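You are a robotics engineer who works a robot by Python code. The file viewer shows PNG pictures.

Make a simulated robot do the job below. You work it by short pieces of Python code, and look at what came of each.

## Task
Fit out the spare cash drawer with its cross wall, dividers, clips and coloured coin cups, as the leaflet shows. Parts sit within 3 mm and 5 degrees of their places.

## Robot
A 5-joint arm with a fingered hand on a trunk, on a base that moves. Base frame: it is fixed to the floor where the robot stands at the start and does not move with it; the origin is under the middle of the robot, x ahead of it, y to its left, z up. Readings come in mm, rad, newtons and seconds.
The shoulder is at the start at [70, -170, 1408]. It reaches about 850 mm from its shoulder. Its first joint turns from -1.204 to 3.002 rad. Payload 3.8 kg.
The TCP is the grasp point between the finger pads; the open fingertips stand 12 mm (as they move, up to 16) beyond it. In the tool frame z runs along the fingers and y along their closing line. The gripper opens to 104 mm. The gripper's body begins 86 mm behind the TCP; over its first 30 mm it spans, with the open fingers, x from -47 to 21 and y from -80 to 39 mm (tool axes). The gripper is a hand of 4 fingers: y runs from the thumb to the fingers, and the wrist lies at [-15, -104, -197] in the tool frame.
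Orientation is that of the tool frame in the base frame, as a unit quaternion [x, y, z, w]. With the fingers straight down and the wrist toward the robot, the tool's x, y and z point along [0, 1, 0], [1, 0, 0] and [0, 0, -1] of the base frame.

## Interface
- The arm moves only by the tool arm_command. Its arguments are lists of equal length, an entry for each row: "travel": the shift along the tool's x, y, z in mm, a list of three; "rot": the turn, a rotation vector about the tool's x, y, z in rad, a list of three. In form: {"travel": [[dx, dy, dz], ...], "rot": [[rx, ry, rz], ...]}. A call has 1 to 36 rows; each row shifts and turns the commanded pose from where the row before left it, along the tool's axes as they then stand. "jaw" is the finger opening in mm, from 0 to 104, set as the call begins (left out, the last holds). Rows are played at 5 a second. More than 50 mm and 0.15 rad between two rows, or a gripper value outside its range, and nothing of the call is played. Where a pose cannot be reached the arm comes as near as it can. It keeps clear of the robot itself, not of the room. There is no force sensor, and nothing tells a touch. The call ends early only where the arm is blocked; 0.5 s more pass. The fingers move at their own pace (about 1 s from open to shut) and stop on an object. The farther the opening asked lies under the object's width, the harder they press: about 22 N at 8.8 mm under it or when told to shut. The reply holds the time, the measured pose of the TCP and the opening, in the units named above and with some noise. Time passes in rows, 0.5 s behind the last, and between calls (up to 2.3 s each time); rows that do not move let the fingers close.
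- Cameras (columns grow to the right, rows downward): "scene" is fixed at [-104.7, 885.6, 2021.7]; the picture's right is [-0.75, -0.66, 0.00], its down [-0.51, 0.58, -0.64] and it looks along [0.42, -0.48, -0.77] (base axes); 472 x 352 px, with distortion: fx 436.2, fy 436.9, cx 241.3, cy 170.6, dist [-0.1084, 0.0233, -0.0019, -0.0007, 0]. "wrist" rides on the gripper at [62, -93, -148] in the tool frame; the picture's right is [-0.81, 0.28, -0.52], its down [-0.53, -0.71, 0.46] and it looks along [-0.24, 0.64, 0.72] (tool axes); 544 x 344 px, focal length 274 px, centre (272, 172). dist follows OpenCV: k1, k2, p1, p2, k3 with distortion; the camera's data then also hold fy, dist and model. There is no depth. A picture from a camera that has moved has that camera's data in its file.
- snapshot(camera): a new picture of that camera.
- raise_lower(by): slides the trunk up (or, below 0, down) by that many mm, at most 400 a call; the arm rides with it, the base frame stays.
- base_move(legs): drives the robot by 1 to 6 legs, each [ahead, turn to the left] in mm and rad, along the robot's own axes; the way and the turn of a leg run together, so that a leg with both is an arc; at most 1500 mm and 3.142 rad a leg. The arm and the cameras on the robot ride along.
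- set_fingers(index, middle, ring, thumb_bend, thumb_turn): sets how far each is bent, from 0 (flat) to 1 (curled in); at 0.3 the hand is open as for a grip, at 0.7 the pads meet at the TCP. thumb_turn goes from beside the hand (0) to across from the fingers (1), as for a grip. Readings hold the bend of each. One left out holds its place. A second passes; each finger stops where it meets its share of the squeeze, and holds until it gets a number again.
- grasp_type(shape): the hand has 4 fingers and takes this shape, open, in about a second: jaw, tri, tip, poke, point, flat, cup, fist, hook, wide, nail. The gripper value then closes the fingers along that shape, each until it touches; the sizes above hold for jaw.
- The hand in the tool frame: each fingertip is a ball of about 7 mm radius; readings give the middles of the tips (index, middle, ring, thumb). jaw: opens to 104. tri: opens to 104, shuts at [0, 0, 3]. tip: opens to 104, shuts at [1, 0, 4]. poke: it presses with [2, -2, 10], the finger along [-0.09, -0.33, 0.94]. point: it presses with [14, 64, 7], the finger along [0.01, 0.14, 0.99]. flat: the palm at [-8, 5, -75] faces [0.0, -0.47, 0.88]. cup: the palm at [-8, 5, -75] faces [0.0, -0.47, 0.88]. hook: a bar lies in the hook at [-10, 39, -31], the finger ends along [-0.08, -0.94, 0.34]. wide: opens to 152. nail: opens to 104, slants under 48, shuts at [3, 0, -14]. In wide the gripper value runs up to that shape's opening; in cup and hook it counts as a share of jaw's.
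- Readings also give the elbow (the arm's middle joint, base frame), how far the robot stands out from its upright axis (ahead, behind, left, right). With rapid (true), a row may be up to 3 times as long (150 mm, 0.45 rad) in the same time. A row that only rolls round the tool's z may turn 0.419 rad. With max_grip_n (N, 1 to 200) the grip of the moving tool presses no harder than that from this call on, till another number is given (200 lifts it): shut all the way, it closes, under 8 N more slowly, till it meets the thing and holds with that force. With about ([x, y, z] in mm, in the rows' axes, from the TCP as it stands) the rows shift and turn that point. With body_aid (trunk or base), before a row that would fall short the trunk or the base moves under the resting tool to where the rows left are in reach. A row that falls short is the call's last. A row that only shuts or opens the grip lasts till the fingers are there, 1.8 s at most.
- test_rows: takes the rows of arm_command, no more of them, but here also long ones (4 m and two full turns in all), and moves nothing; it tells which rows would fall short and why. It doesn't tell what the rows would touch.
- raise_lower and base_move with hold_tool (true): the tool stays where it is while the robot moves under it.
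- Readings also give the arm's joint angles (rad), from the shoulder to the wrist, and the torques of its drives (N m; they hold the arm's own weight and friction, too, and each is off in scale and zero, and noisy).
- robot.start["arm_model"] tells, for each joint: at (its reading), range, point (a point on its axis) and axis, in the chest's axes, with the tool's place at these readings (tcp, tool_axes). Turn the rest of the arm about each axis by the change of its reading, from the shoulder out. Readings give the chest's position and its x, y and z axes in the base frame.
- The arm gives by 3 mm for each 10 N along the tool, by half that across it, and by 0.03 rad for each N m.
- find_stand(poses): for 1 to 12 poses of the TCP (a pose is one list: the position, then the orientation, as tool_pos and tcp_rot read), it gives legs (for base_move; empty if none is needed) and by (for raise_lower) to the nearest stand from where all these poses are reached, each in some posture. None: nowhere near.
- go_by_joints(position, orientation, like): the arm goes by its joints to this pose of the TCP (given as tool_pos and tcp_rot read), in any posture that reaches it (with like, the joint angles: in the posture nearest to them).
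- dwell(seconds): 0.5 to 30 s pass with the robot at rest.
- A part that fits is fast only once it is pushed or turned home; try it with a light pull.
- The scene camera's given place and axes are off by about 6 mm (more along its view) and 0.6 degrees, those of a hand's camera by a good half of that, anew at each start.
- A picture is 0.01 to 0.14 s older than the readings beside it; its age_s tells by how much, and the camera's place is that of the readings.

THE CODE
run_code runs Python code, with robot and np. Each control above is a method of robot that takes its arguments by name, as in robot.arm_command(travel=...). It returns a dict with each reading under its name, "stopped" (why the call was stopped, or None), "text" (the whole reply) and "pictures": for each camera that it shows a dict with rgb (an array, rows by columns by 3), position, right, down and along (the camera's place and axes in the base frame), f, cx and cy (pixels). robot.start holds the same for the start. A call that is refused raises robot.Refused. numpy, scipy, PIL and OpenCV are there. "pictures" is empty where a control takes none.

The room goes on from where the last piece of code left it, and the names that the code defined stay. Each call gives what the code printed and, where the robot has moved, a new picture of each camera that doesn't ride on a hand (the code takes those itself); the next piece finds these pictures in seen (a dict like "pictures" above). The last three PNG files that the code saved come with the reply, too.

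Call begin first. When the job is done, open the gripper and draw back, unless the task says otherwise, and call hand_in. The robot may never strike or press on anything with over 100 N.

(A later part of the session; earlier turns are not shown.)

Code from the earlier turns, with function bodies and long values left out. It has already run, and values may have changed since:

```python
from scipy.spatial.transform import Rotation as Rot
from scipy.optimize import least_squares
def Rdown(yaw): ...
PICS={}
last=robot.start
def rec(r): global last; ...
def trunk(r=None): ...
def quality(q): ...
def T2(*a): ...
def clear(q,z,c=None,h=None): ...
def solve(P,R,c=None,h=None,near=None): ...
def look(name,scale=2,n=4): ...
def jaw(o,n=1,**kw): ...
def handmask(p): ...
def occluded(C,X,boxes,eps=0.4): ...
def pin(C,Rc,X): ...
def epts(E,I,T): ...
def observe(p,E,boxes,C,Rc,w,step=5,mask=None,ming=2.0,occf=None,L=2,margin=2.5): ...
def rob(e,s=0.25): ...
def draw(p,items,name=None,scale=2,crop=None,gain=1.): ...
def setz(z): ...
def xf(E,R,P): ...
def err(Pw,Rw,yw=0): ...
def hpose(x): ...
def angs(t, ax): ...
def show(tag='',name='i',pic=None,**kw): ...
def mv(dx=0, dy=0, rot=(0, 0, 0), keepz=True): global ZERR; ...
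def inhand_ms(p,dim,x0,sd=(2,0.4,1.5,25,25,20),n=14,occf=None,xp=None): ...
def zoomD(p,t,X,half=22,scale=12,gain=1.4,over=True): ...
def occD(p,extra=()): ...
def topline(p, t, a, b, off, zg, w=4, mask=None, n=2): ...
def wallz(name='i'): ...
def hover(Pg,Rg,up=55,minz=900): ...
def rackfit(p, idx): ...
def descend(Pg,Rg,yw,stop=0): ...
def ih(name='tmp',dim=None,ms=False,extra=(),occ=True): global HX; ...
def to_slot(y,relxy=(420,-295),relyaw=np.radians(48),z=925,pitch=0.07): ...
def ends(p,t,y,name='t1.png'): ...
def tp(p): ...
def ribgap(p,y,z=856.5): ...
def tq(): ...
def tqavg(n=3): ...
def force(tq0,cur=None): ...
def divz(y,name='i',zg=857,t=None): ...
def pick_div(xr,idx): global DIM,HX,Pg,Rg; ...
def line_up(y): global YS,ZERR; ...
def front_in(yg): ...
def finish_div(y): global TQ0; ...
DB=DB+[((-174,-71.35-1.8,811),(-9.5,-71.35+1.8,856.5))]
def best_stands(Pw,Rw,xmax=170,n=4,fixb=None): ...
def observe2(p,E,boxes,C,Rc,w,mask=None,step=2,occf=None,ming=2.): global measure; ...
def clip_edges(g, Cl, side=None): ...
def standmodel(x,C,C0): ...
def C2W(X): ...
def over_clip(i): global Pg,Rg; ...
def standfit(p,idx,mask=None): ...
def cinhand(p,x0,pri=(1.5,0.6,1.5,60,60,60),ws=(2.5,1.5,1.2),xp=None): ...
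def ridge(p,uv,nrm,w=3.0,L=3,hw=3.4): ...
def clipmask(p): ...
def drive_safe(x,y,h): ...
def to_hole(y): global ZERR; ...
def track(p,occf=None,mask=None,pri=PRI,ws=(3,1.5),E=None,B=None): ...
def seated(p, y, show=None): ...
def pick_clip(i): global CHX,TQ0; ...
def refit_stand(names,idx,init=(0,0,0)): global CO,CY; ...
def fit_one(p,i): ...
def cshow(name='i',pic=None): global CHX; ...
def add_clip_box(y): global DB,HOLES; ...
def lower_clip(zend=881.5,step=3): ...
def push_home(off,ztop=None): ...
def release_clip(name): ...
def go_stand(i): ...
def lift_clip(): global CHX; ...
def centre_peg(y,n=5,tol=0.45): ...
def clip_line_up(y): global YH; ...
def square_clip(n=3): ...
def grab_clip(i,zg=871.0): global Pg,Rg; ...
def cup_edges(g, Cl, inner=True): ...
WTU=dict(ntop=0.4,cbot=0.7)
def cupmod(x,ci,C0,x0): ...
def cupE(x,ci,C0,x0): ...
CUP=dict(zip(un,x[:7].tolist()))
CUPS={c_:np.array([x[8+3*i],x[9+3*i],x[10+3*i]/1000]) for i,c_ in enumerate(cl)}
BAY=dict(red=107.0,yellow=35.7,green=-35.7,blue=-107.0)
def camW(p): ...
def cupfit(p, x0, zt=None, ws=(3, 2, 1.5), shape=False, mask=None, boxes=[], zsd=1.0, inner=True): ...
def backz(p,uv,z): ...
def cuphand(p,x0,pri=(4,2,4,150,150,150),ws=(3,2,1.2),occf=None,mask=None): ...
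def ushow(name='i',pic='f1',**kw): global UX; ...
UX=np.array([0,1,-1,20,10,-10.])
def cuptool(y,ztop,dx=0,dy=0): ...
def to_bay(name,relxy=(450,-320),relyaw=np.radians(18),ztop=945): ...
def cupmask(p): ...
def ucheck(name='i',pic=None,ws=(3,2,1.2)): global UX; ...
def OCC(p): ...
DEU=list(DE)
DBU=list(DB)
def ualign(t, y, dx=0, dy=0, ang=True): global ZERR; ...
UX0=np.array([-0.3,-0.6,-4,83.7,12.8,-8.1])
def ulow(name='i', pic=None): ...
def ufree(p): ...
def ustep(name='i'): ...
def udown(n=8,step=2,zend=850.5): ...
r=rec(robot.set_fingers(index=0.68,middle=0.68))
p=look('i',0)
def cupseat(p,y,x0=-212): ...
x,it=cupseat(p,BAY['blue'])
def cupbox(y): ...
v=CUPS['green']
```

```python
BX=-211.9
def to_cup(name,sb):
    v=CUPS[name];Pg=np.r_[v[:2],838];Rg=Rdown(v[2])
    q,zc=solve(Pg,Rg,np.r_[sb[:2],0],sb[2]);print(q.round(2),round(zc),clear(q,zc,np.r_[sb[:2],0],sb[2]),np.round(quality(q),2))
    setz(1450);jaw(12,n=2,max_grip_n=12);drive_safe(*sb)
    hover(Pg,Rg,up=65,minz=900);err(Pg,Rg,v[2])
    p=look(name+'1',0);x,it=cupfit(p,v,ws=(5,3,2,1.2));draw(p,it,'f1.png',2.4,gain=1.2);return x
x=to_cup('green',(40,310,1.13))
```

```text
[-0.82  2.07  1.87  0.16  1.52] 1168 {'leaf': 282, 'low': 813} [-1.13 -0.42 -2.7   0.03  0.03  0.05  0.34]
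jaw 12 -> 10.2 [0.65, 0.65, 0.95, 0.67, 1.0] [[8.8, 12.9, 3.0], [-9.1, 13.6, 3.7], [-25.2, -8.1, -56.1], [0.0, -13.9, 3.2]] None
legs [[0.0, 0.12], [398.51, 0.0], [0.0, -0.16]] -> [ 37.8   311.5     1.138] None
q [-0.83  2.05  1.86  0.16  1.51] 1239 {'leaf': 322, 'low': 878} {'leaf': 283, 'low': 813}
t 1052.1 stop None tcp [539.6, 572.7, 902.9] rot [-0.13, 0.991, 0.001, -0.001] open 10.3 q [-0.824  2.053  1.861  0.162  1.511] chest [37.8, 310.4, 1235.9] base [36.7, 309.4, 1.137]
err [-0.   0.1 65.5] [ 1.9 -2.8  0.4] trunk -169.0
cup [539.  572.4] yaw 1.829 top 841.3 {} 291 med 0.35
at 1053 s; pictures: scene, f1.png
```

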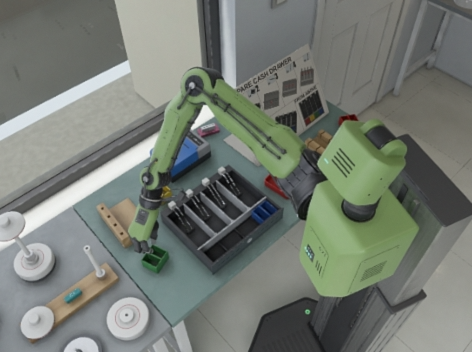

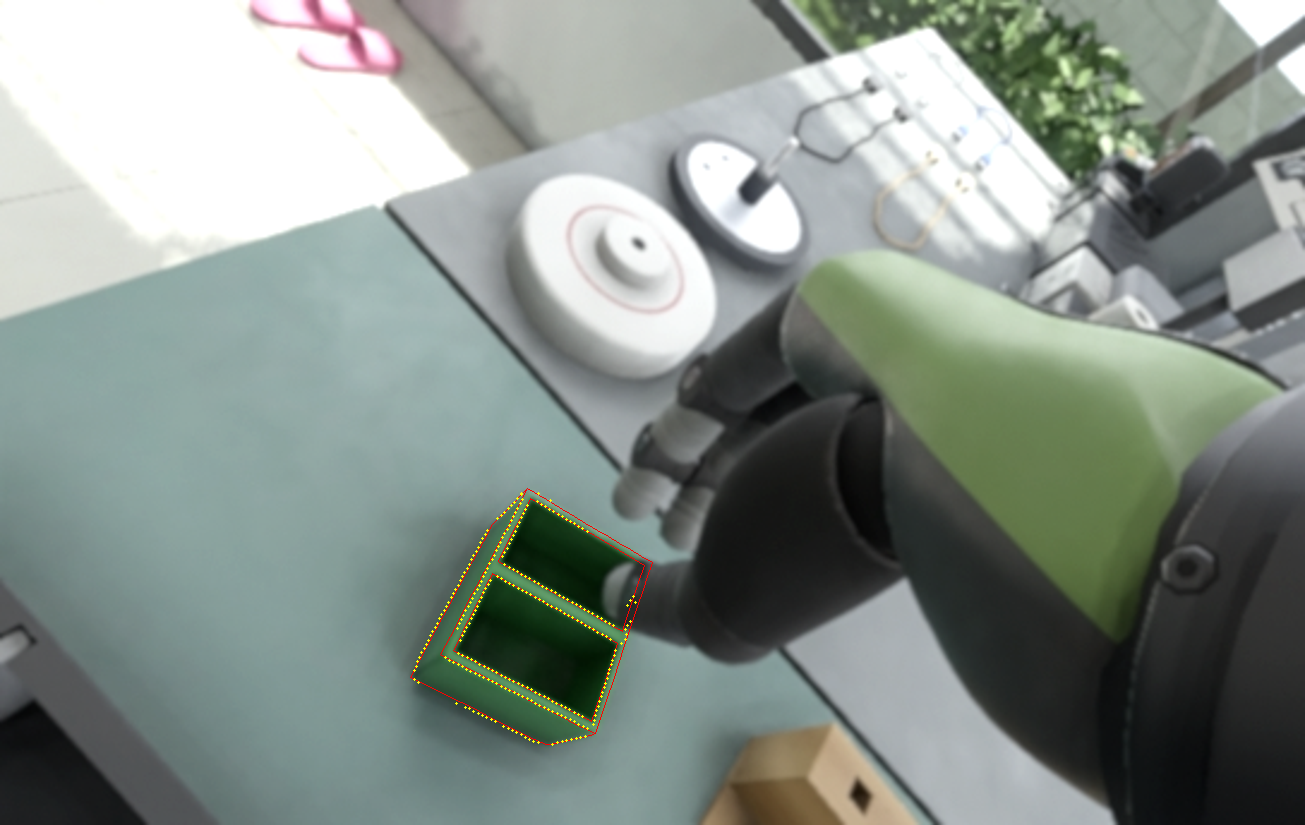

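```python
_hm=handmask if '_hm' not in globals() else _hm
def handmask(p):
    o=p['state']['opening']
    if 6<o<=12: return _hm(dict(state=dict(opening=13)))|_hm(p)
    return _hm(p)
def pickcup(name,x):
    global UX
    Rg=Rdown(x[2]);Pg=np.r_[x[:2],840.3]-Rg[:,1]*2.3
    descend(Pg,Rg,x[2],stop=15)
    UX=np.array([0,2.3,15,0,0,0.]);p=ushow(pic=None,ws=(4,3,2,1.2))
    if abs(UX[0])>2 or abs(UX[1]-2.3)>1.6 or abs(UX[5])>40 or abs(UX[2]-15)>3: print('off line');return False
    d=round(UX[2]+0.8);rec(robot.raise_lower(by=-d));UX[2]-=d;UX[1]=3
    p=ushow(pic=None,ws=(4,3,2,1.2))
    jaw(0,n=6,max_grip_n=12)
    rec(robot.raise_lower(by=8))
    UX=np.array([UX[0],-0.3,-2.5,70,5,0]);p=ushow(pic='f2',ws=(5,3,2,1.2));return True
pickcup('green',x)
```

```text
err [ 3.  -0.1 63.2] [ 1.9 -2.8  3.4] trunk -169.0
adjust [ 0.69 -2.87 -3.85] [-2.2 -2.6 -3.4] None
err [-0.3 -0.1 58.2] [-0.5  0.9 -1.5] trunk -169.0
err [-0.2  0.3 15.6] [-0.8  1.5 -1.6] trunk -212.0
cup in hand [-0.5  2.9 15.8  4.1 19.2 -4.5] sd [0.1 0.2 0.5 5.  3.7 3. ] 207 0.13 tool [539.4 569.9 855.9] off 1067.9
cup in hand [ -1.4   5.3   1.4  12.4  22.7 -13.7] sd [0.2 0.4 0.8 6.1 3.9 3.1] 182 0.22 tool [540.4 571.2 838.5] off 1067.5
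jaw 0 -> 0.3 [0.69, 0.7, 1.0, 0.7, 1.0] [[9.0, 5.4, 3.9], [-9.6, 7.6, 4.1], [-24.8, -6.5, -62.9], [-1.5, -6.9, 2.5]] None
cup in hand [ -1.7   0.8  -0.1  52.4  34.  -64.8] sd [0.1 0.1 0.4 4.4 3.7 2.9] 282 0.36 tool [539.5 569.8 847.2] off 1068.2
at 1063 s; pictures: scene, f2.png
```

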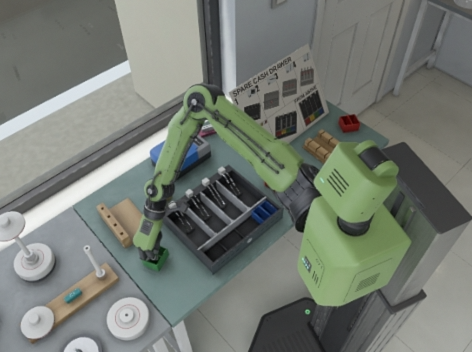

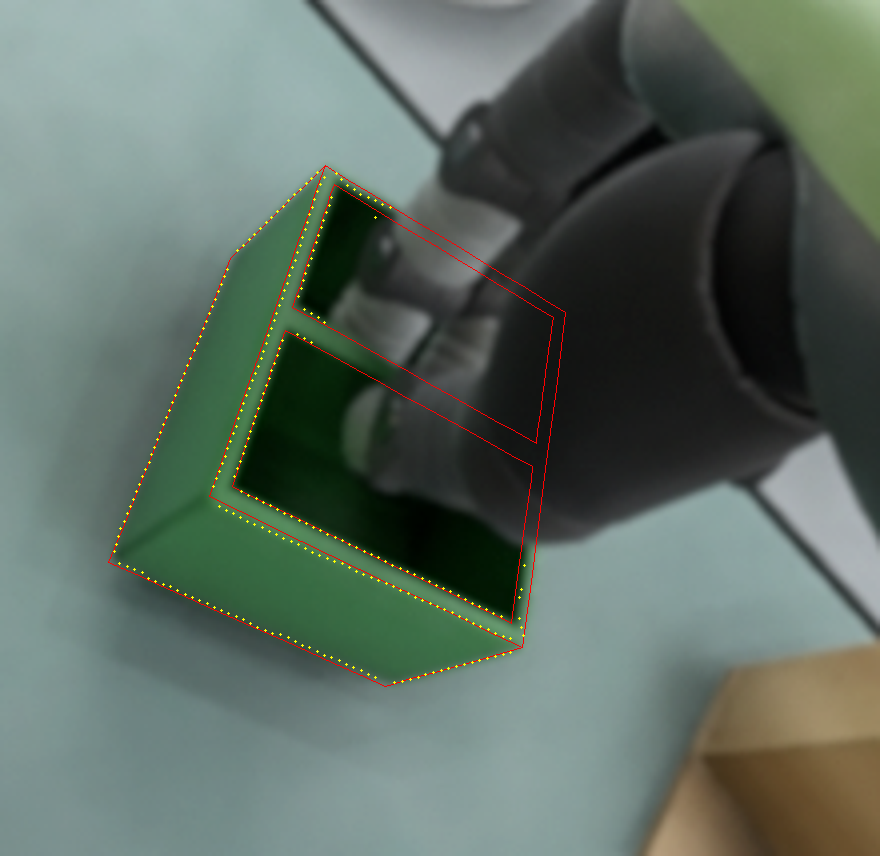

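```python
for i in range(3):
    rec(robot.dwell(seconds=1.5));p=ushow(pic=None)
rec(robot.raise_lower(by=25))
for i in range(2):
    p=ushow(pic='f2');print(last['fingertips'],last['opening'])
```

```text
cup in hand [ -1.7   0.9   0.   51.8  35.1 -64.2] sd [0.1 0.1 0.4 4.2 3.6 2.8] 285 0.38 tool [539.4 569.7 847.2] off 1068.2
cup in hand [ -1.8   0.9   0.1  52.9  35.5 -64.2] sd [0.1 0.1 0.4 4.2 3.7 2.9] 284 0.37 tool [539.4 569.7 847.2] off 1068.2
cup in hand [ -1.7   0.9   0.1  53.3  35.8 -64.4] sd [0.1 0.1 0.4 4.2 3.7 2.9] 284 0.37 tool [539.4 569.7 847.2] off 1068.2
cup in hand [ -1.9   0.5   0.4  32.7  19.  -64.4] sd [0.1 0.2 0.5 3.6 3.3 2.6] 282 0.25 tool [539.3 570.1 872.3] off 1068.3
[[9.0, 5.4, 3.9], [-8.7, 6.5, 4.2], [-24.9, -4.6, -65.1], [-1.5, -6.9, 2.5]] 0.3
cup in hand [ -2.1   1.    1.5  35.5  20.  -66.6] sd [0.1 0.2 0.4 3.4 3.5 2.7] 285 0.3 tool [539.2 570.  872.3] off 1068.3
[[9.0, 5.4, 3.9], [-8.7, 6.5, 4.2], [-24.9, -4.6, -65.1], [-1.5, -6.9, 2.5]] 0.3
at 1071 s; pictures: scene, f2.png
```

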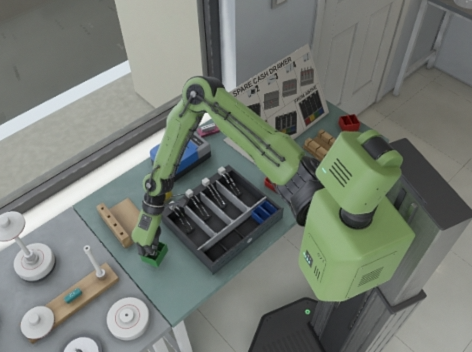

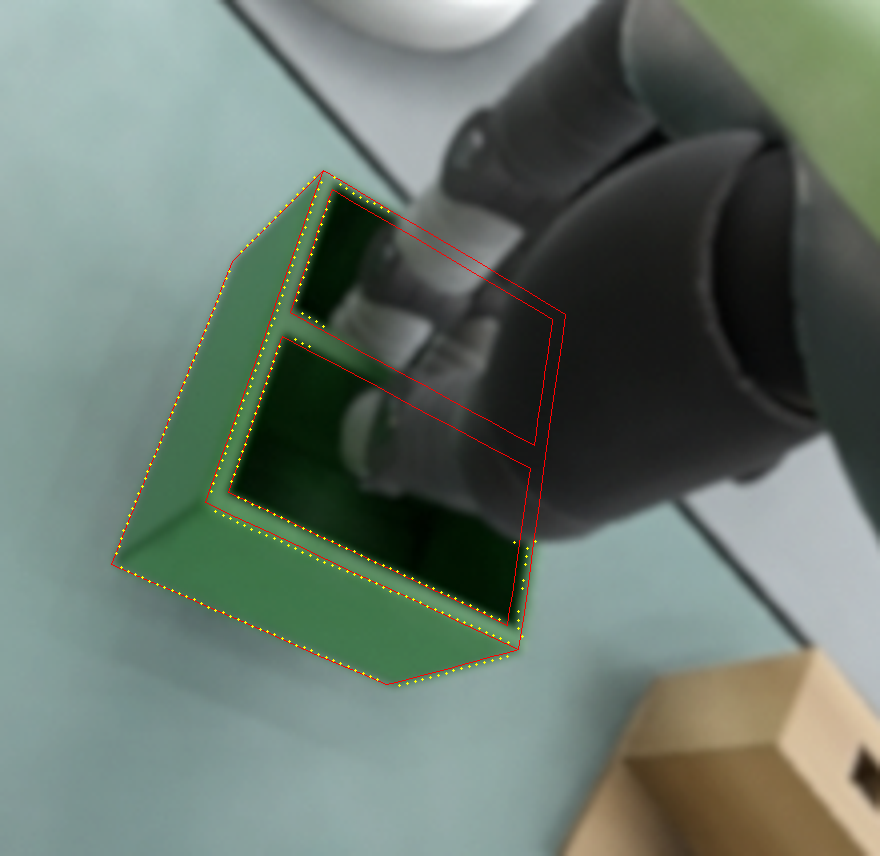

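```python
rec(robot.raise_lower(by=-27));p=ushow(pic=None)
rec(robot.raise_lower(by=-4));p=ushow(pic=None)
jaw(8,n=4)
p=ushow(pic='f1',ws=(4,3,2,1.2))
x,it=cupfit(p,np.r_[(p['tool'][1]+p['tool'][0]@UX[:3])[:2],1.83+0.06],zsd=0.2,ws=(3,2,1.2));R,P=p['tool'];print('in tool',R.T@(np.r_[x[:2],x[3]]-P))
```

```text
cup in hand [ -2.1   0.6   1.4  50.2  23.8 -63.3] sd [0.1 0.2 0.3 4.1 3.6 3.1] 284 0.42 tool [539.5 570.1 844.5] off 1067.5
cup in hand [ -1.9   0.5   0.9  50.2  21.2 -65.3] sd [0.1 0.1 0.4 4.2 3.6 3. ] 285 0.4 tool [540.9 569.9 841. ] off 1068.0
jaw 8 -> 5.6 [0.66, 0.67, 0.95, 0.68, 1.0] [[8.5, 11.5, 4.4], [-9.0, 10.1, 3.9], [-24.5, -7.1, -55.9], [-0.4, -13.1, 3.7]] None
cup in hand [ -1.4   0.6   2.1  14.4  17.5 -70.6] sd [0.1 0.2 0.4 3.9 3.3 2.7] 281 0.24 tool [540.9 569.9 841.1] off 1068.1
cup [541.7 570.2] yaw 1.894 top 840.6 {} 272 med 0.39
in tool [-0.875  0.099  0.507]
at 1077 s; pictures: scene, f1.png
```

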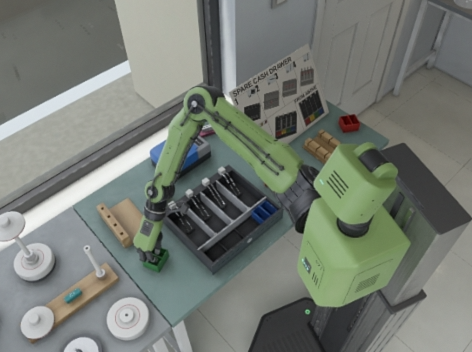

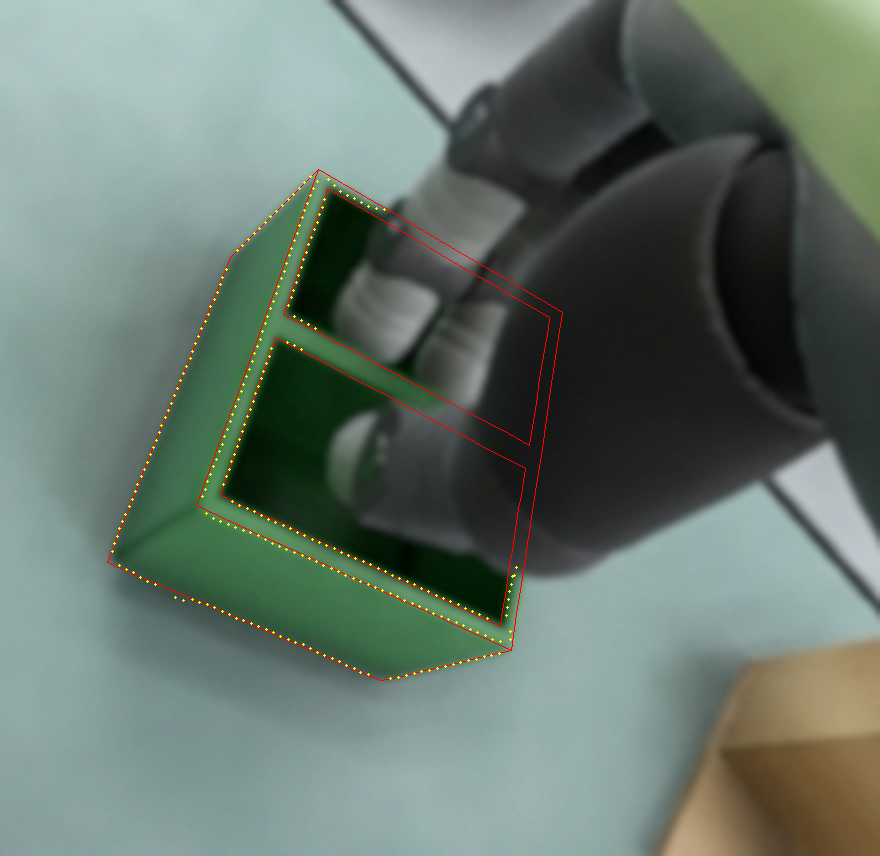

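```python
rec(robot.raise_lower(by=-4));UX[2]-=4;UX[1]+=1
p=ushow(pic=None,ws=(4,3,2,1.2))
jaw(0,n=6,max_grip_n=12)
rec(robot.raise_lower(by=8))
UX=np.array([UX[0],-0.3,-2.5,70,15,-30]);p=ushow(pic='f1',ws=(5,3,2,1.2))
for b in(25,-20,30):
    rec(robot.raise_lower(by=b));p=ushow(pic='f2');print(last['fingertips'],last['opening'])
```

```text
cup in hand [ -1.4   2.9  -2.   11.7  18.4 -92.1] sd [0.2 0.4 0.8 6.4 3.6 3. ] 182 0.11 tool [540.2 569.7 837.2] off 1068.2
jaw 0 -> 1.4 [0.69, 0.69, 1.0, 0.7, 1.0] [[8.5, 6.5, 4.1], [-8.8, 9.9, 3.5], [-24.3, -6.4, -65.7], [-0.6, -5.4, 2.9]] None
cup in hand [  -1.9    2.1   -2.    69.5    0.3 -140. ] sd [0.1 0.1 0.4 4.3 3.7 2.9] 281 0.38 tool [540.7 570.4 845.2] off 1068.2
cup in hand [  -1.5    1.8   -3.3   52.4   -1.8 -136.3] sd [0.1 0.2 0.4 3.5 3.2 2.5] 280 0.19 tool [541.3 570.3 870.4] off 1068.4
[[8.5, 6.5, 4.1], [-6.8, 10.1, 3.0], [-25.2, -3.7, -66.2], [-0.6, -5.4, 2.9]] 1.2
cup in hand [ -1.6   1.8  -2.2  77.7 -14.7 -98.6] sd [0.1 0.1 0.3 4.2 3.7 2.8] 287 0.38 tool [540.1 569.7 850. ] off 1068.0
[[8.5, 6.5, 4.1], [-9.2, 9.5, 2.1], [-25.2, -3.7, -66.2], [0.1, -5.9, 1.7]] 2.2
cup in hand [ -1.3   1.4  -3.7  58.7 -18.  -94.2] sd [0.1 0.1 0.3 3.2 3.1 2.4] 294 0.19 tool [540.1 569.3 879.8] off 1067.8
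[[8.5, 6.5, 4.1], [-9.2, 9.5, 2.1], [-25.2, -3.7, -66.2], [0.1, -5.9, 1.7]] 2.2
at 1086 s; pictures: scene, f1.png, f2.png
```

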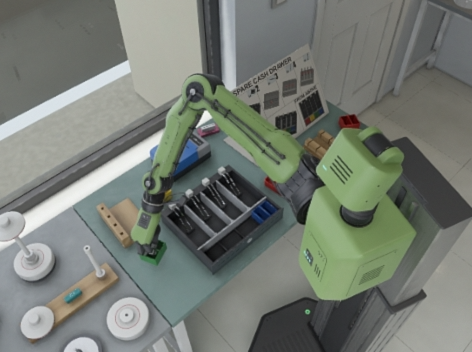

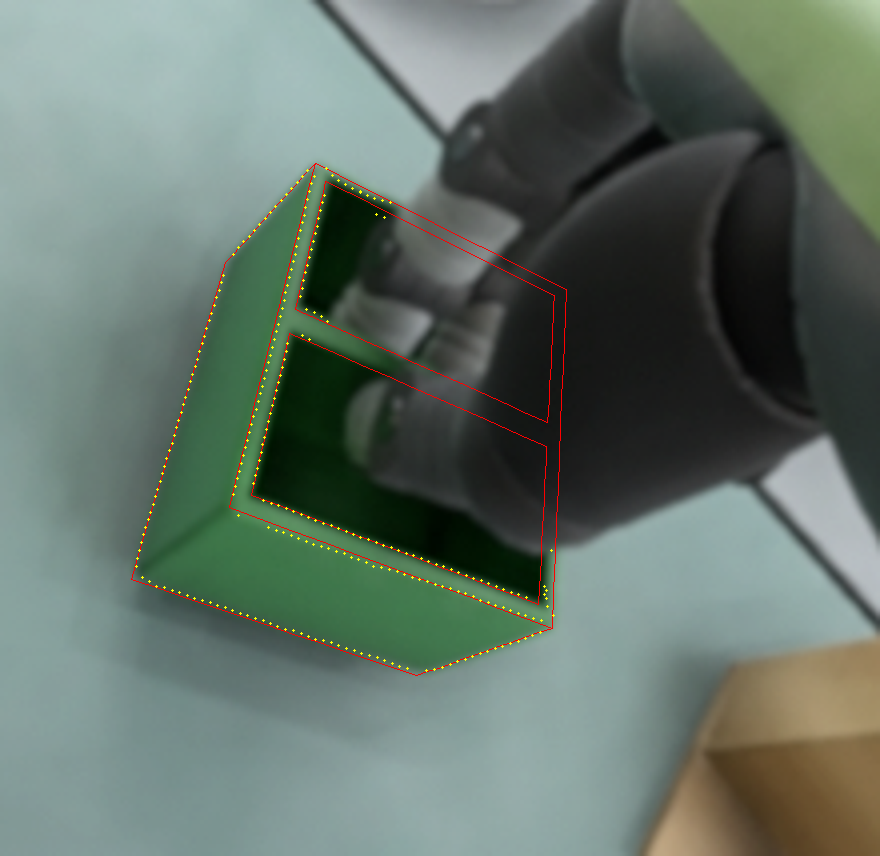

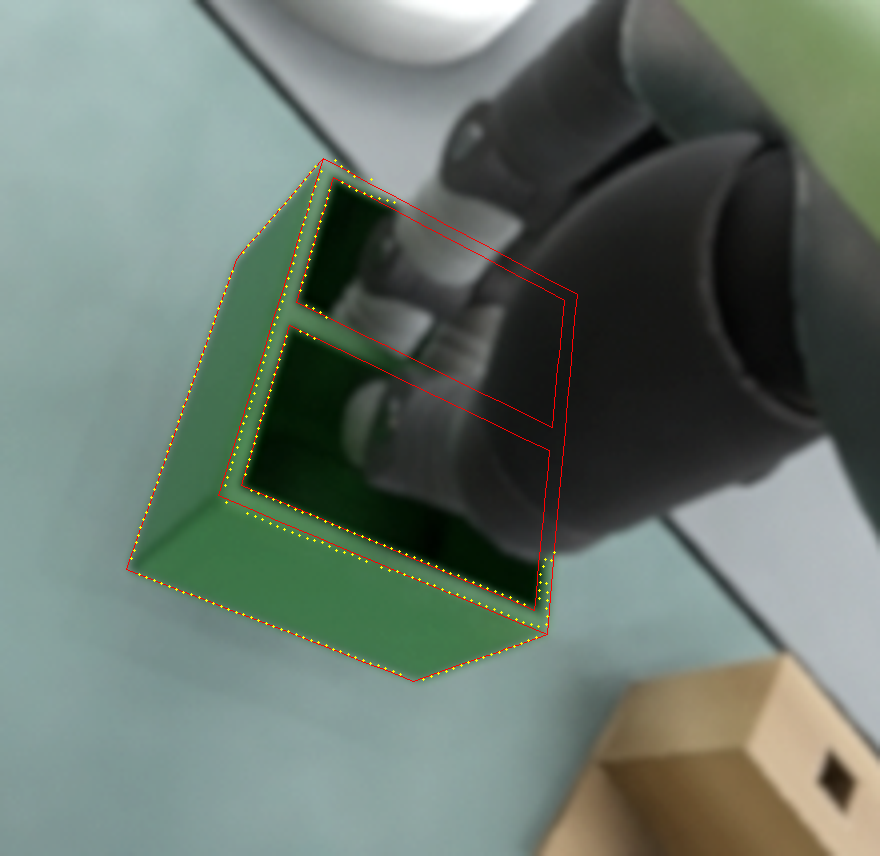

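```python
UX[3:]=[65,-10,-95]
to_bay('green')
p=ushow(pic=None,ws=(5,3,2,1.2))
t=ucheck()
ZERR=0;ualign(t,BAY['green']);t=ucheck()
rec(robot.raise_lower(by=-round(t['bot'][2]-870)));t=ucheck();t=ucheck(pic='f1')
```

```text
stand [-74.7    3.76   1.17]
[-0.8   2.04  2.12 -0.38  1.88] 1268 {'leaf': 230, 'low': 825} [-0.78 -0.6  -0.06  0.04  0.03  0.05  0.35]
legs [[0.0, 0.08], [-328.2, 0.0], [0.0, -0.05]] -> [-74.7     3.2     1.169] None
t 1097.0 stop None tcp [395.0, 294.2, 939.9] rot [0.09, 0.995, 0.034, -0.004] open 2.4 q [-0.792  2.032  2.124 -0.379  1.876] chest [-75.6, 4.1, 1267.0] base [-76.1, 6.3, 1.167]
cup in hand [ -1.1   0.4  -5.5  46.6   5.2 -83.7] sd [0.1 0.1 0.2 3.2 3.6 2.5] 294 0.29 tool [395.1 293.6 940.2] off 1081.2
hand [ -1.1   0.5  -5.5  45.9   5.  -84.1] 0.27 295 | top [-212.2  -36.   945.6] bot [-212.8  -35.1  906.4] ang [23. 16. -6.] trk [0.  0.1 0. ] 89 off 1081.1
  align [0.9 0.2] [-23.  -0.   0.]
hand [ -1.1   0.4  -5.5  46.2   5.1 -84.2] 0.3 289 | top [-211.4  -35.7  945.1] bot [-211.9  -35.7  905.9] ang [-1. 15. -5.] trk [-0.4  0.   0.1] 93 off 1077.5
hand [ -1.2   0.3  -5.6  45.3 -25.2 -50.4] 0.29 295 | top [-211.3  -36.5  909.4] bot [-210.7  -36.6  870.2] ang [ -2. -15. -40.] trk [ 0.1  0.1 -0.1] 85 off 1077.8
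hand [ -1.2   0.3  -5.5  45.6 -25.4 -50.2] 0.3 292 | top [-211.2  -36.6  909.2] bot [-210.6  -36.6  870. ] ang [ -2. -15. -40.] trk [ 0.1  0.1 -0. ] 85 off 1077.7
at 1102 s; pictures: scene, f1.png
```

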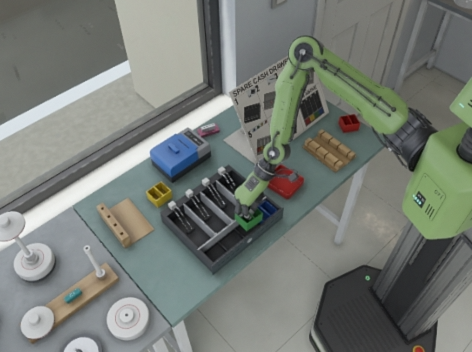

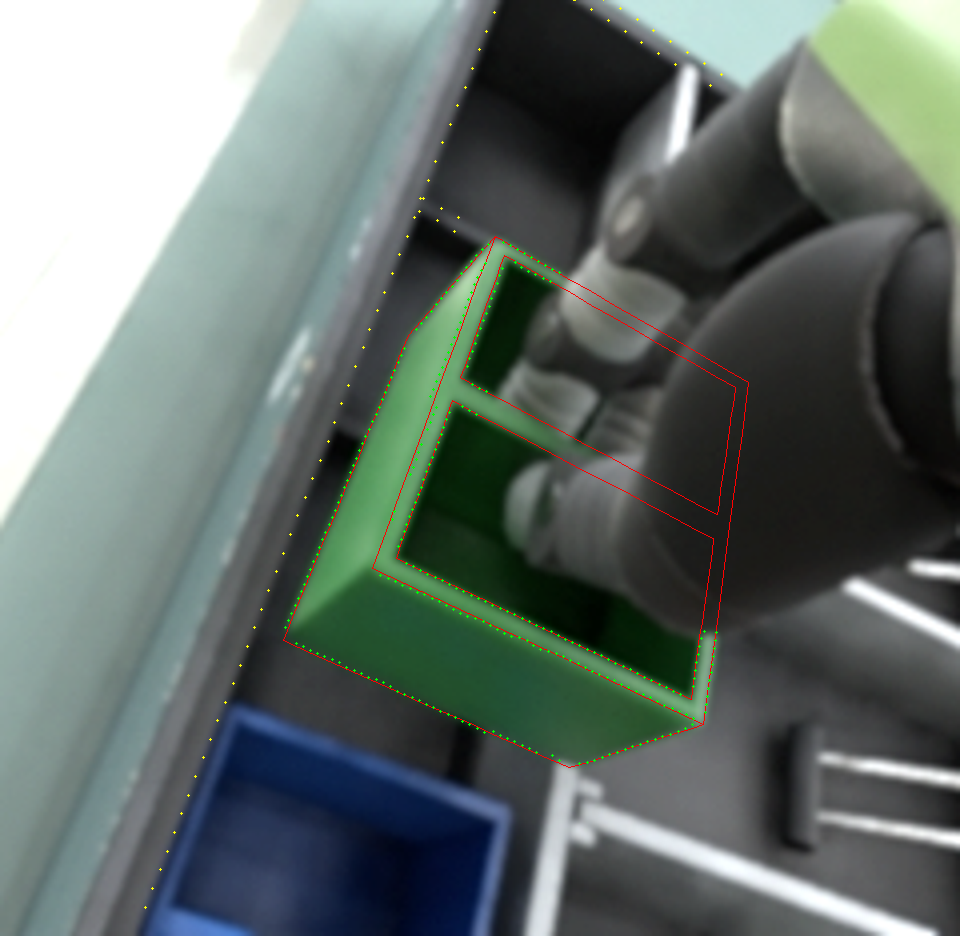

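```python
mv(-0.8,0.7,(0,0,25));t=ucheck();UX0=UX.copy()
if np.hypot(t['bot'][0]-BX,t['bot'][1]-BAY['green'])<1.6 and abs(t['ang'][2])<35:
    rec(robot.raise_lower(by=-round(t['bot'][2]-855)));t=ucheck()
    rec(robot.raise_lower(by=-round(t['bot'][2]-826)));t=ustep()
    draw(PICS['i'],[],'f1.png',4,crop=(130,110,370,344),gain=1.7)
```

```text
hand [ -1.1   0.4  -5.3  44.8 -25.3 -72.8] 0.28 299 | top [-212.1  -34.7  909.5] bot [-211.5  -34.7  870.3] ang [ -2. -15.   0.] trk [-0.3  0.   0.2] 82 off 1079.2
hand [ -1.1   0.3  -5.5  44.2 -26.  -71.7] 0.23 293 | top [-212.3  -34.7  894.9] bot [-211.7  -34.7  855.8] ang [ -1. -16.  -1.] trk [-1.2 -0.3 -0.3] 69 off 1079.5
   free: hand [ -1.4   0.4  -5.2  41.2 -46.9 -62.2] 0.27 top [-212.1  -35.   865.1] bot [-210.7  -34.9  825.9] ang [  1. -37. -11.] off 1079.9 -220.0
at 1107 s; pictures: scene, f1.png
```

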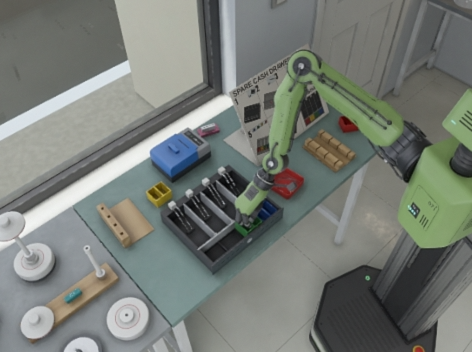

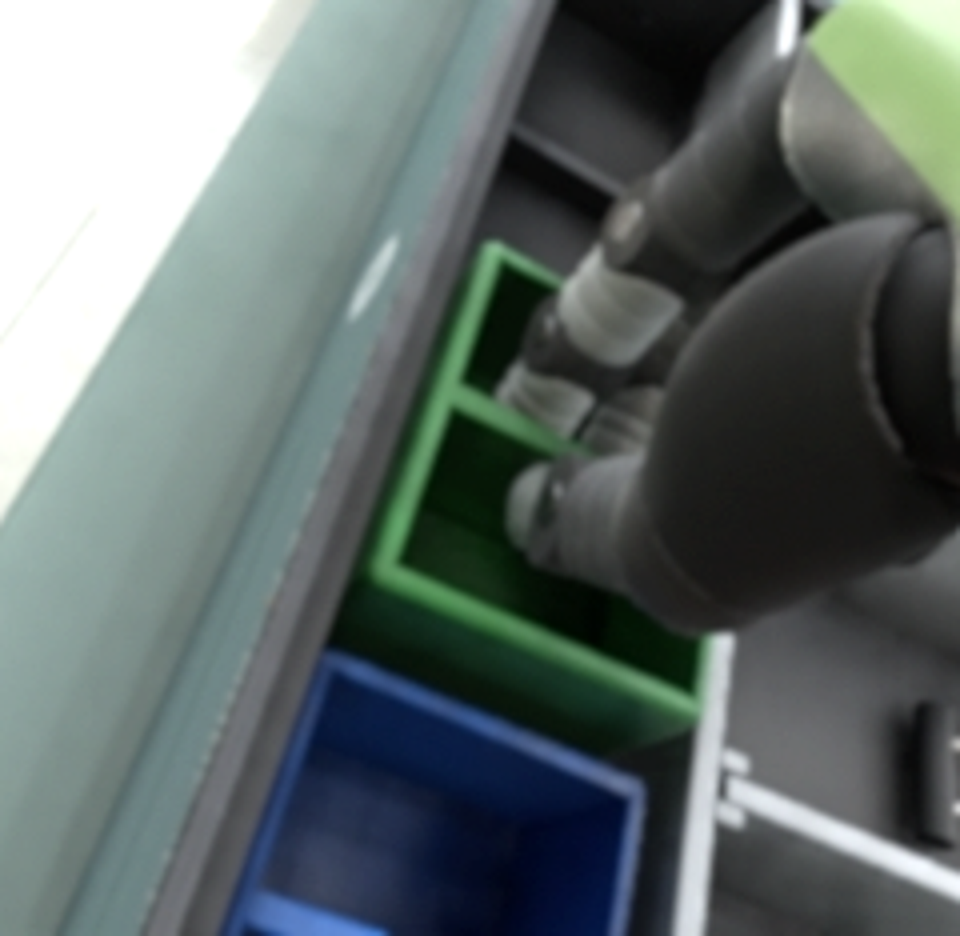

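```python
mv(-0.2,-0.8,(0,20,5))
t=udown(n=10)
```

```text
free: hand [ -1.4   0.4  -5.   43.4 -31.3 -64.6] 0.39 top [-212.1  -36.7  864.2] bot [-211.9  -36.9  825. ] ang [-6. -3.  0.] off 1078.3 -219.0
   free: hand [ -1.5   0.4  -5.5  36.7 -68.2 -62.5] 0.16 top [-212.   -35.8  862.6] bot [-210.5  -35.8  823.5] ang [ -1. -39.  -2.] off 1078.2 -221.0
at 1110 s; pictures: scene, f1.png
```

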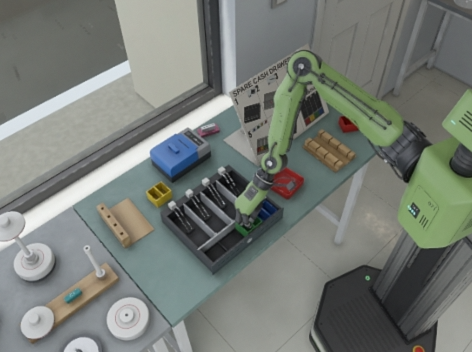

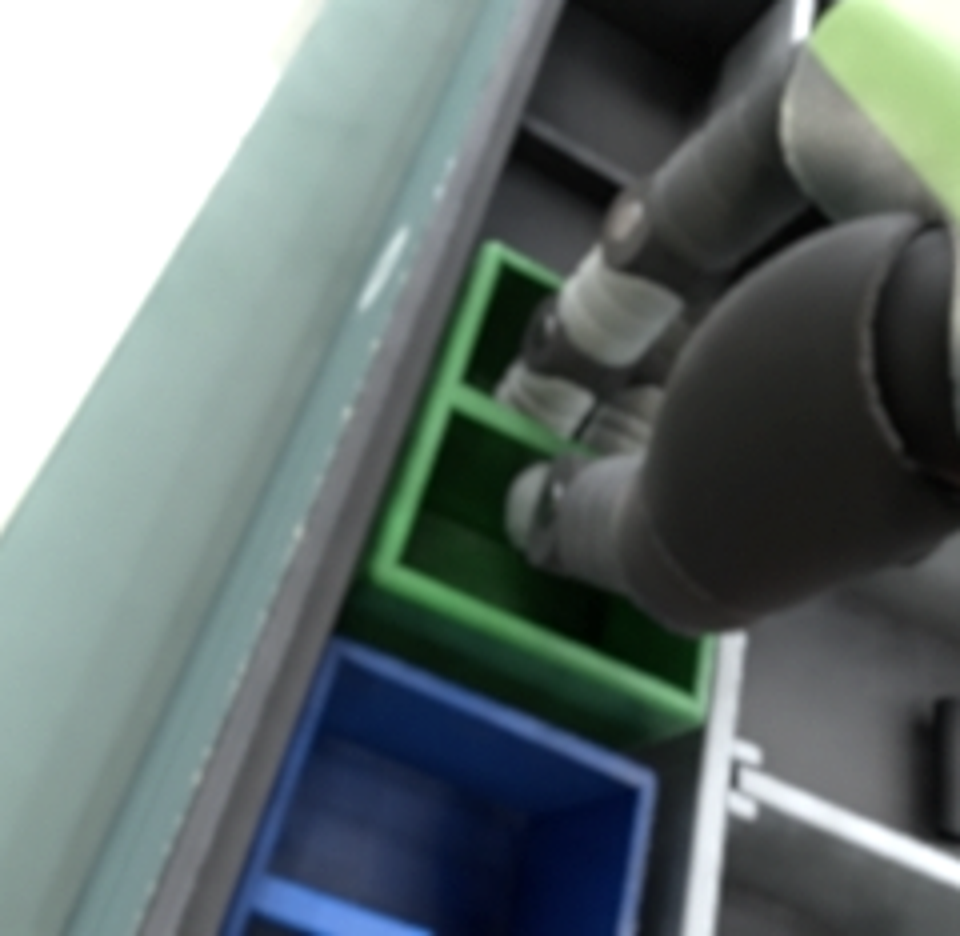

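```python
def udown(n=8,step=2,zend=849.5,t0=None):
    t0=t0 or ustep()
    for i in range(n):
        rec(robot.raise_lower(by=-step));t=ustep()
        if t['off']-t0['off']>1.4 or np.abs(t['h'][3:5]-t0['h'][3:5]).max()>55 or t['top'][2]<zend:break
    draw(PICS['i'],[],'f1.png',4,crop=(130,110,370,344),gain=1.7);return t
t=udown(n=9,t0=dict(off=1078.3,h=np.array([0,0,0,42,-45,0])))
```

```text
free: hand [ -1.3   0.2  -4.6  34.8 -45.4 -61.1] 0.27 top [-212.7  -36.8  859.9] bot [-212.   -36.7  820.7] ang [  1. -18.  -7.] off 1078.3 -223.0
   free: hand [ -1.2   0.7  -5.3  42.6 -46.2 -65.5] 0.19 top [-212.   -35.9  858.4] bot [-211.3  -36.2  819.2] ang [ -5. -17.   1.] off 1078.1 -225.0
   free: hand [ -1.2   0.7  -5.3  42.  -44.9 -67.8] 0.14 top [-212.2  -36.   856.8] bot [-211.6  -36.1  817.6] ang [ -4. -16.   4.] off 1078.5 -227.0
   free: hand [ -1.1   0.7  -5.3  42.5 -44.6 -67.4] 0.17 top [-211.8  -35.6  854.7] bot [-211.2  -35.8  815.5] ang [ -6. -14.   3.] off 1078.5 -229.0
   free: hand [ -1.2   0.6  -5.2  39.6 -27.1 -68.2] 0.2 top [-212.2  -35.7  852.8] bot [-212.2  -35.7  813.6] ang [-1.  1.  5.] off 1078.6 -231.0
   free: hand [ -1.1   0.7  -5.3  40.5 -30.4 -73.6] 0.16 top [-212.   -35.9  851.1] bot [-211.9  -36.1  811.9] ang [-4. -2. 10.] off 1078.8 -233.0
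   free: hand [ -1.4   0.6  -5.6  39.8 -36.4 -73.5] 0.1 top [-211.8  -35.3  850.7] bot [-211.4  -35.3  811.5] ang [  1. -10.   9.] off 1080.1 -235.0
at 1118 s; pictures: scene, f1.png
```

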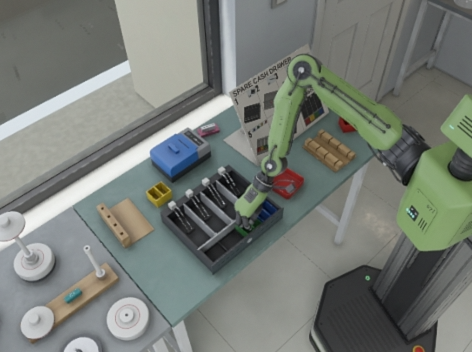

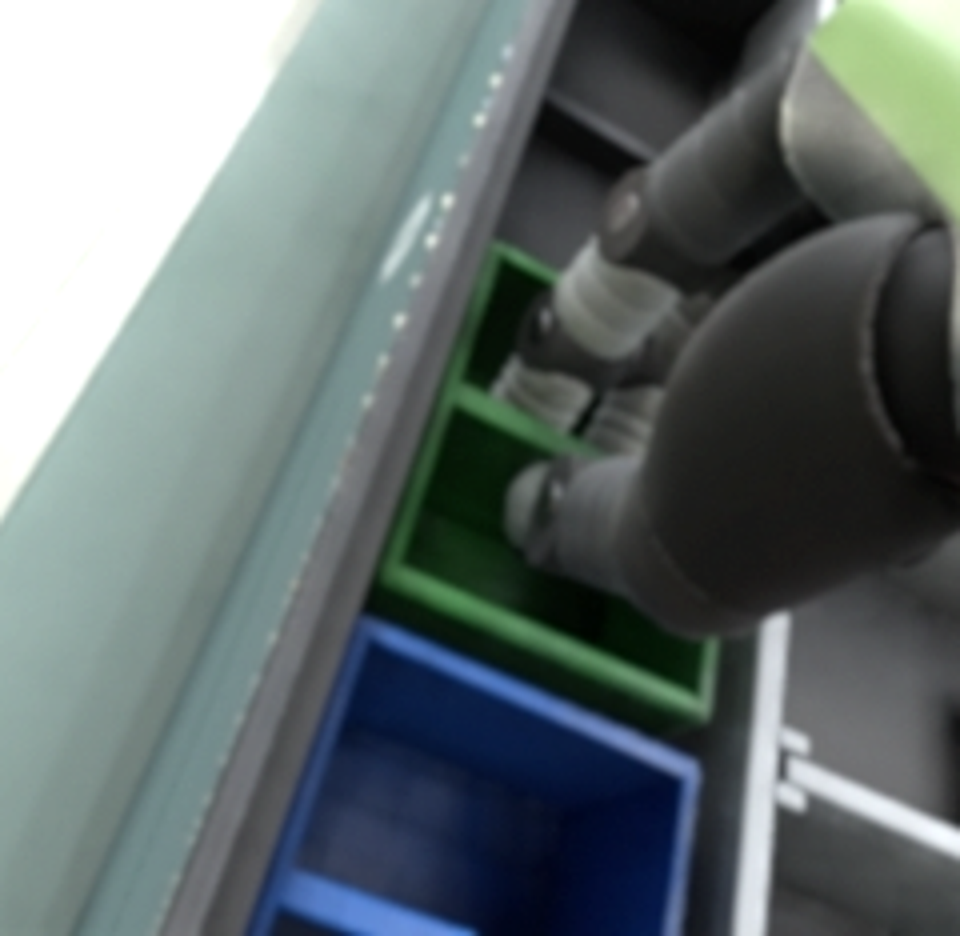

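```python
def release(name):
    rec(robot.raise_lower(by=-1));t=ustep()
    rec(robot.raise_lower(by=3))
    r=rec(robot.set_fingers(thumb_bend=0.64))
    r=rec(robot.set_fingers(index=0.68,middle=0.68));print(r['fingertips'],r['bend'],r['opening'])
    rec(robot.raise_lower(by=5));rec(robot.raise_lower(by=12))
    p=look('i',0);draw(p,[],'f1.png',3,crop=(130,110,370,344),gain=1.7)
    rec(robot.raise_lower(by=50))
    p=look('seat_'+name,0);x,it=cupseat(p,BAY[name]);draw(p,it,'f2.png',2.4,gain=1.6)
    DBU.append(cupbox(BAY[name]))
release('green')
v=CUPS['yellow'];o=best_stands(np.r_[v[:2],838],Rdown(v[2]),n=6,xmax=145)
o=best_stands(np.r_[v[:2],838],Rdown(v[2]),n=4,xmax=100)
```

```text
free: hand [ -1.7   0.5  -5.7  37.2 -38.2 -74.3] 0.11 top [-211.7  -35.1  850.3] bot [-211.2  -34.9  811.1] ang [  6. -14.  10.] off 1080.6 -236.0
[[9.4, 9.7, 3.9], [-9.4, 9.5, 1.7], [-25.2, -3.7, -66.2], [-0.2, -16.1, 1.9]] [0.67, 0.7, 1.0, 0.62, 1.0] 12.2
cup at y -35.7: top [-211.3  -36.3  850.6] ang [ 2. -8.  5.] sd [ 0.3  0.4  0.8 13.7 18.5  6.4] 197
  2.02 [142.67 212.68   0.98] [-0.82  2.07  1.78  0.14  1.67] 1163 rel 30 475 -375 [-1.12 -0.26 -3.21  0.03  0.03  0.05  0.33]
  2.12 [119.34 315.56   0.8 ] [-0.81  2.09  1.72  0.32  1.55] 1150 rel 40 475 -375 [-1.3  -0.22 -4.19  0.03  0.03  0.05  0.35]
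  2.12 [137.35 298.21   0.8 ] [-0.78  2.12  1.8   0.25  1.59] 1142 rel 40 475 -350 [-1.31 -0.37 -4.    0.03  0.03  0.05  0.37]
  2.12 [128.72 191.94   0.98] [-0.79  2.15  1.73  0.21  1.75] 1132 rel 30 500 -375 [-1.3  -0.25 -4.72  0.03  0.03  0.05  0.37]
  2.13 [107.98 205.89   0.98] [-0.8   2.11  1.65  0.28  1.71] 1137 rel 30 500 -400 [-1.32 -0.11 -4.96  0.03  0.03  0.05  0.35]
  2.15 [140.38  79.85   1.15] [-0.8   2.19  1.66  0.17  1.92] 1123 rel 20 525 -400 [-1.25 -0.11 -5.9   0.03  0.03  0.05  0.35]
  2.31 [ 87.23 219.85   0.98] [-0.81  2.09  1.57  0.35  1.68] 1138 rel 30 500 -425 [-1.35  0.03 -5.38  0.03  0.03  0.05  0.34]
  2.49 [ 83.33 350.25   0.8 ] [-0.83  2.04  1.55  0.47  1.49] 1153 rel 40 475 -425 [-1.34  0.07 -4.96  0.03  0.03  0.05  0.32]
  2.49 [ 80.45 254.54   0.98] [-0.85  1.99  1.54  0.37  1.58] 1167 rel 30 475 -450 [-1.2   0.13 -4.5   0.03  0.03  0.05  0.3 ]
  2.51 [ 83.99 314.9    0.8 ] [-0.78  2.13  1.58  0.46  1.6 ] 1117 rel 40 500 -400 [-1.6  -0.06 -6.3   0.03  0.03  0.05  0.37]
at 1126 s; pictures: scene, f1.png, f2.png
```

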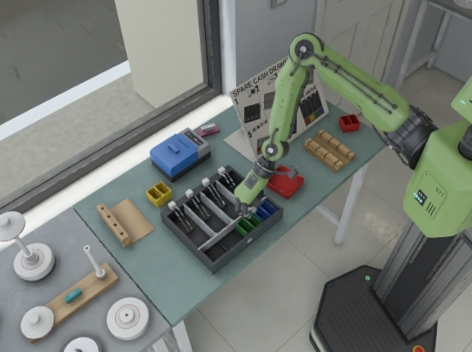

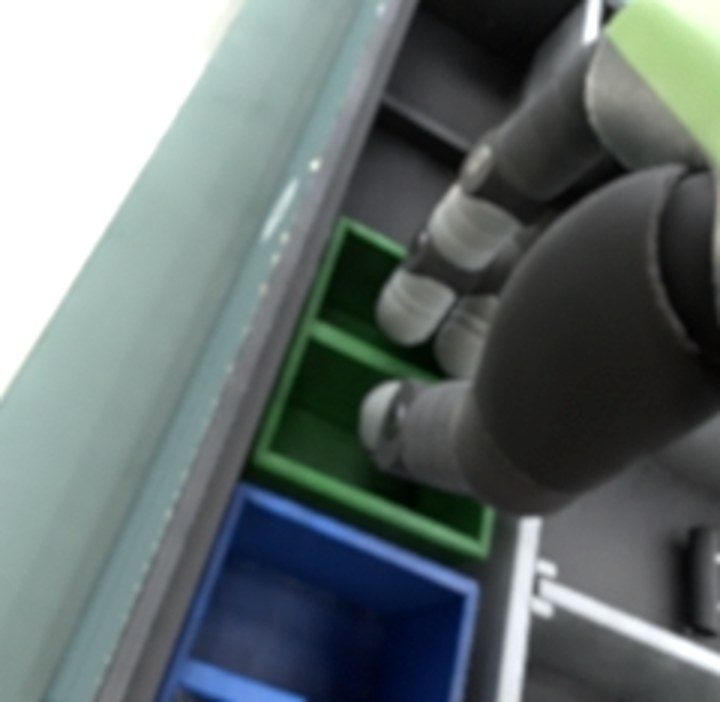

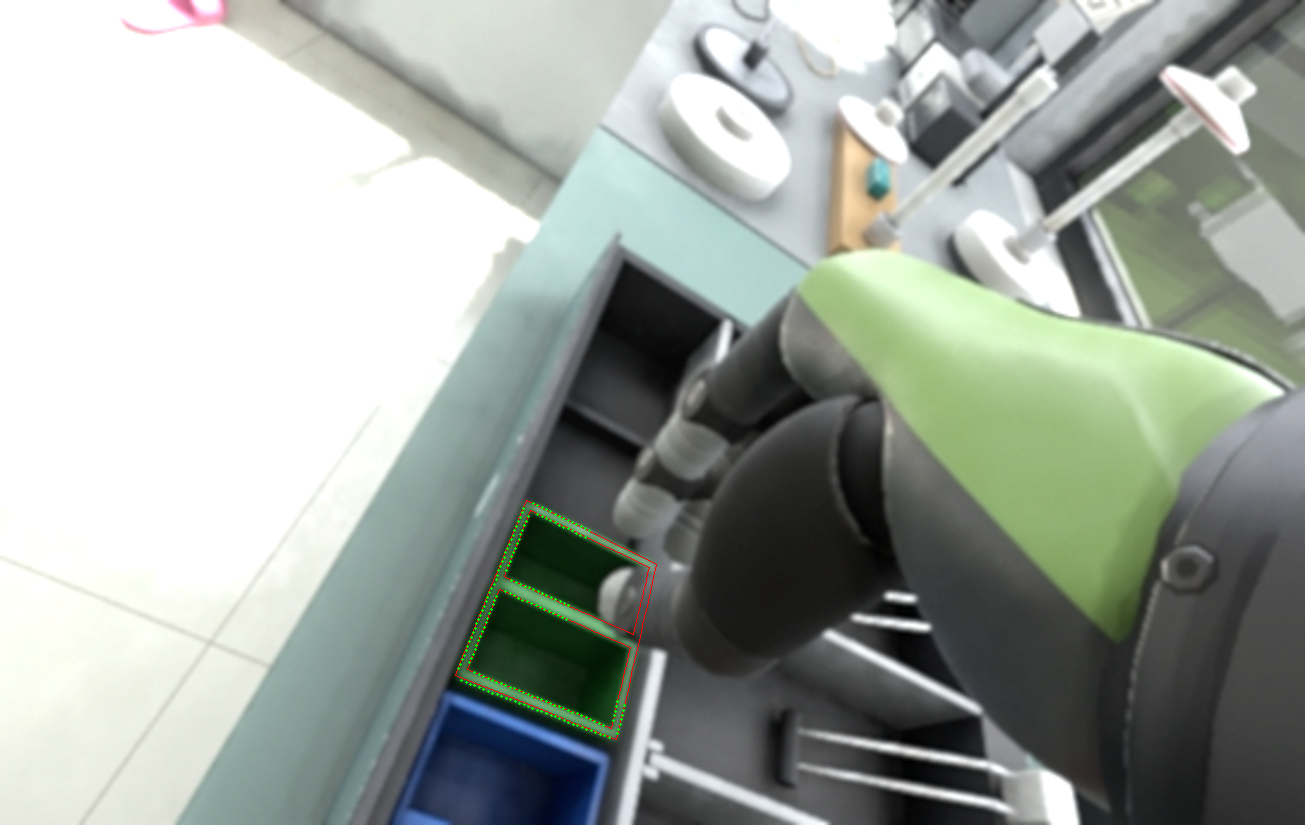

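```python
for a,b in (((487,245),(408,274)),((502,222),(421,251)),((570,118),(505,138)),((530,185),(446,212)),((632,165),(560,190))):
    T2('e1',a,'e2',b)
```

```text
[729.6 324.4 812.1] [(-0.0, -0.1), (0.0, 0.1)]
[734.2 324.9 836.1] [(-0.0, -0.0), (0.0, 0.0)]
[874.7 313.9 860.7] [(0.0, 0.2), (-0.1, -0.2)]
[743.8 323.6 871.8] [(-0.1, -0.3), (0.1, 0.4)]
[797.8 262.8 901.9] [(0.0, 0.0), (-0.0, -0.0)]
at 1126 s; pictures: none, as the robot has not moved
```

```python
x=to_cup('yellow',(122,300,0.83))
```

```text
[-0.81  2.08  1.73  0.29  1.56] 1152 {'leaf': 135, 'low': 813} [-1.27 -0.23 -4.02  0.03  0.03  0.05  0.34]
jaw 12 -> 12.4 [0.65, 0.65, 0.95, 0.65, 1.0] [[8.6, 12.8, 4.0], [-8.8, 13.7, 4.9], [-24.6, -6.8, -55.7], [-0.1, -14.5, 2.4]] None
legs [[0.0, -0.08], [207.41, 0.0], [0.0, -0.26]] -> [ 20.    185.8     0.831] None
in [124.3  302.     0.83] None
q [-0.81  2.08  1.74  0.28  1.55] 1221 {'leaf': 168, 'low': 878} {'leaf': 135, 'low': 813}
t 1139.6 stop None tcp [719.7, 398.3, 904.8] rot [0.034, 0.999, 0.0, 0.0] open 12.4 q [-0.81   2.084  1.731  0.281  1.562] chest [122.9, 299.4, 1222.0] base [122.2, 302.6, 0.83]
err [ 0.2 -0.2 67. ] [ 0.6  1.  -1.2] trunk -187.0
cup [718.9 397.2] yaw 1.514 top 841.2 {} 310 med 0.20
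at 1141 s; pictures: scene, f1.png
```

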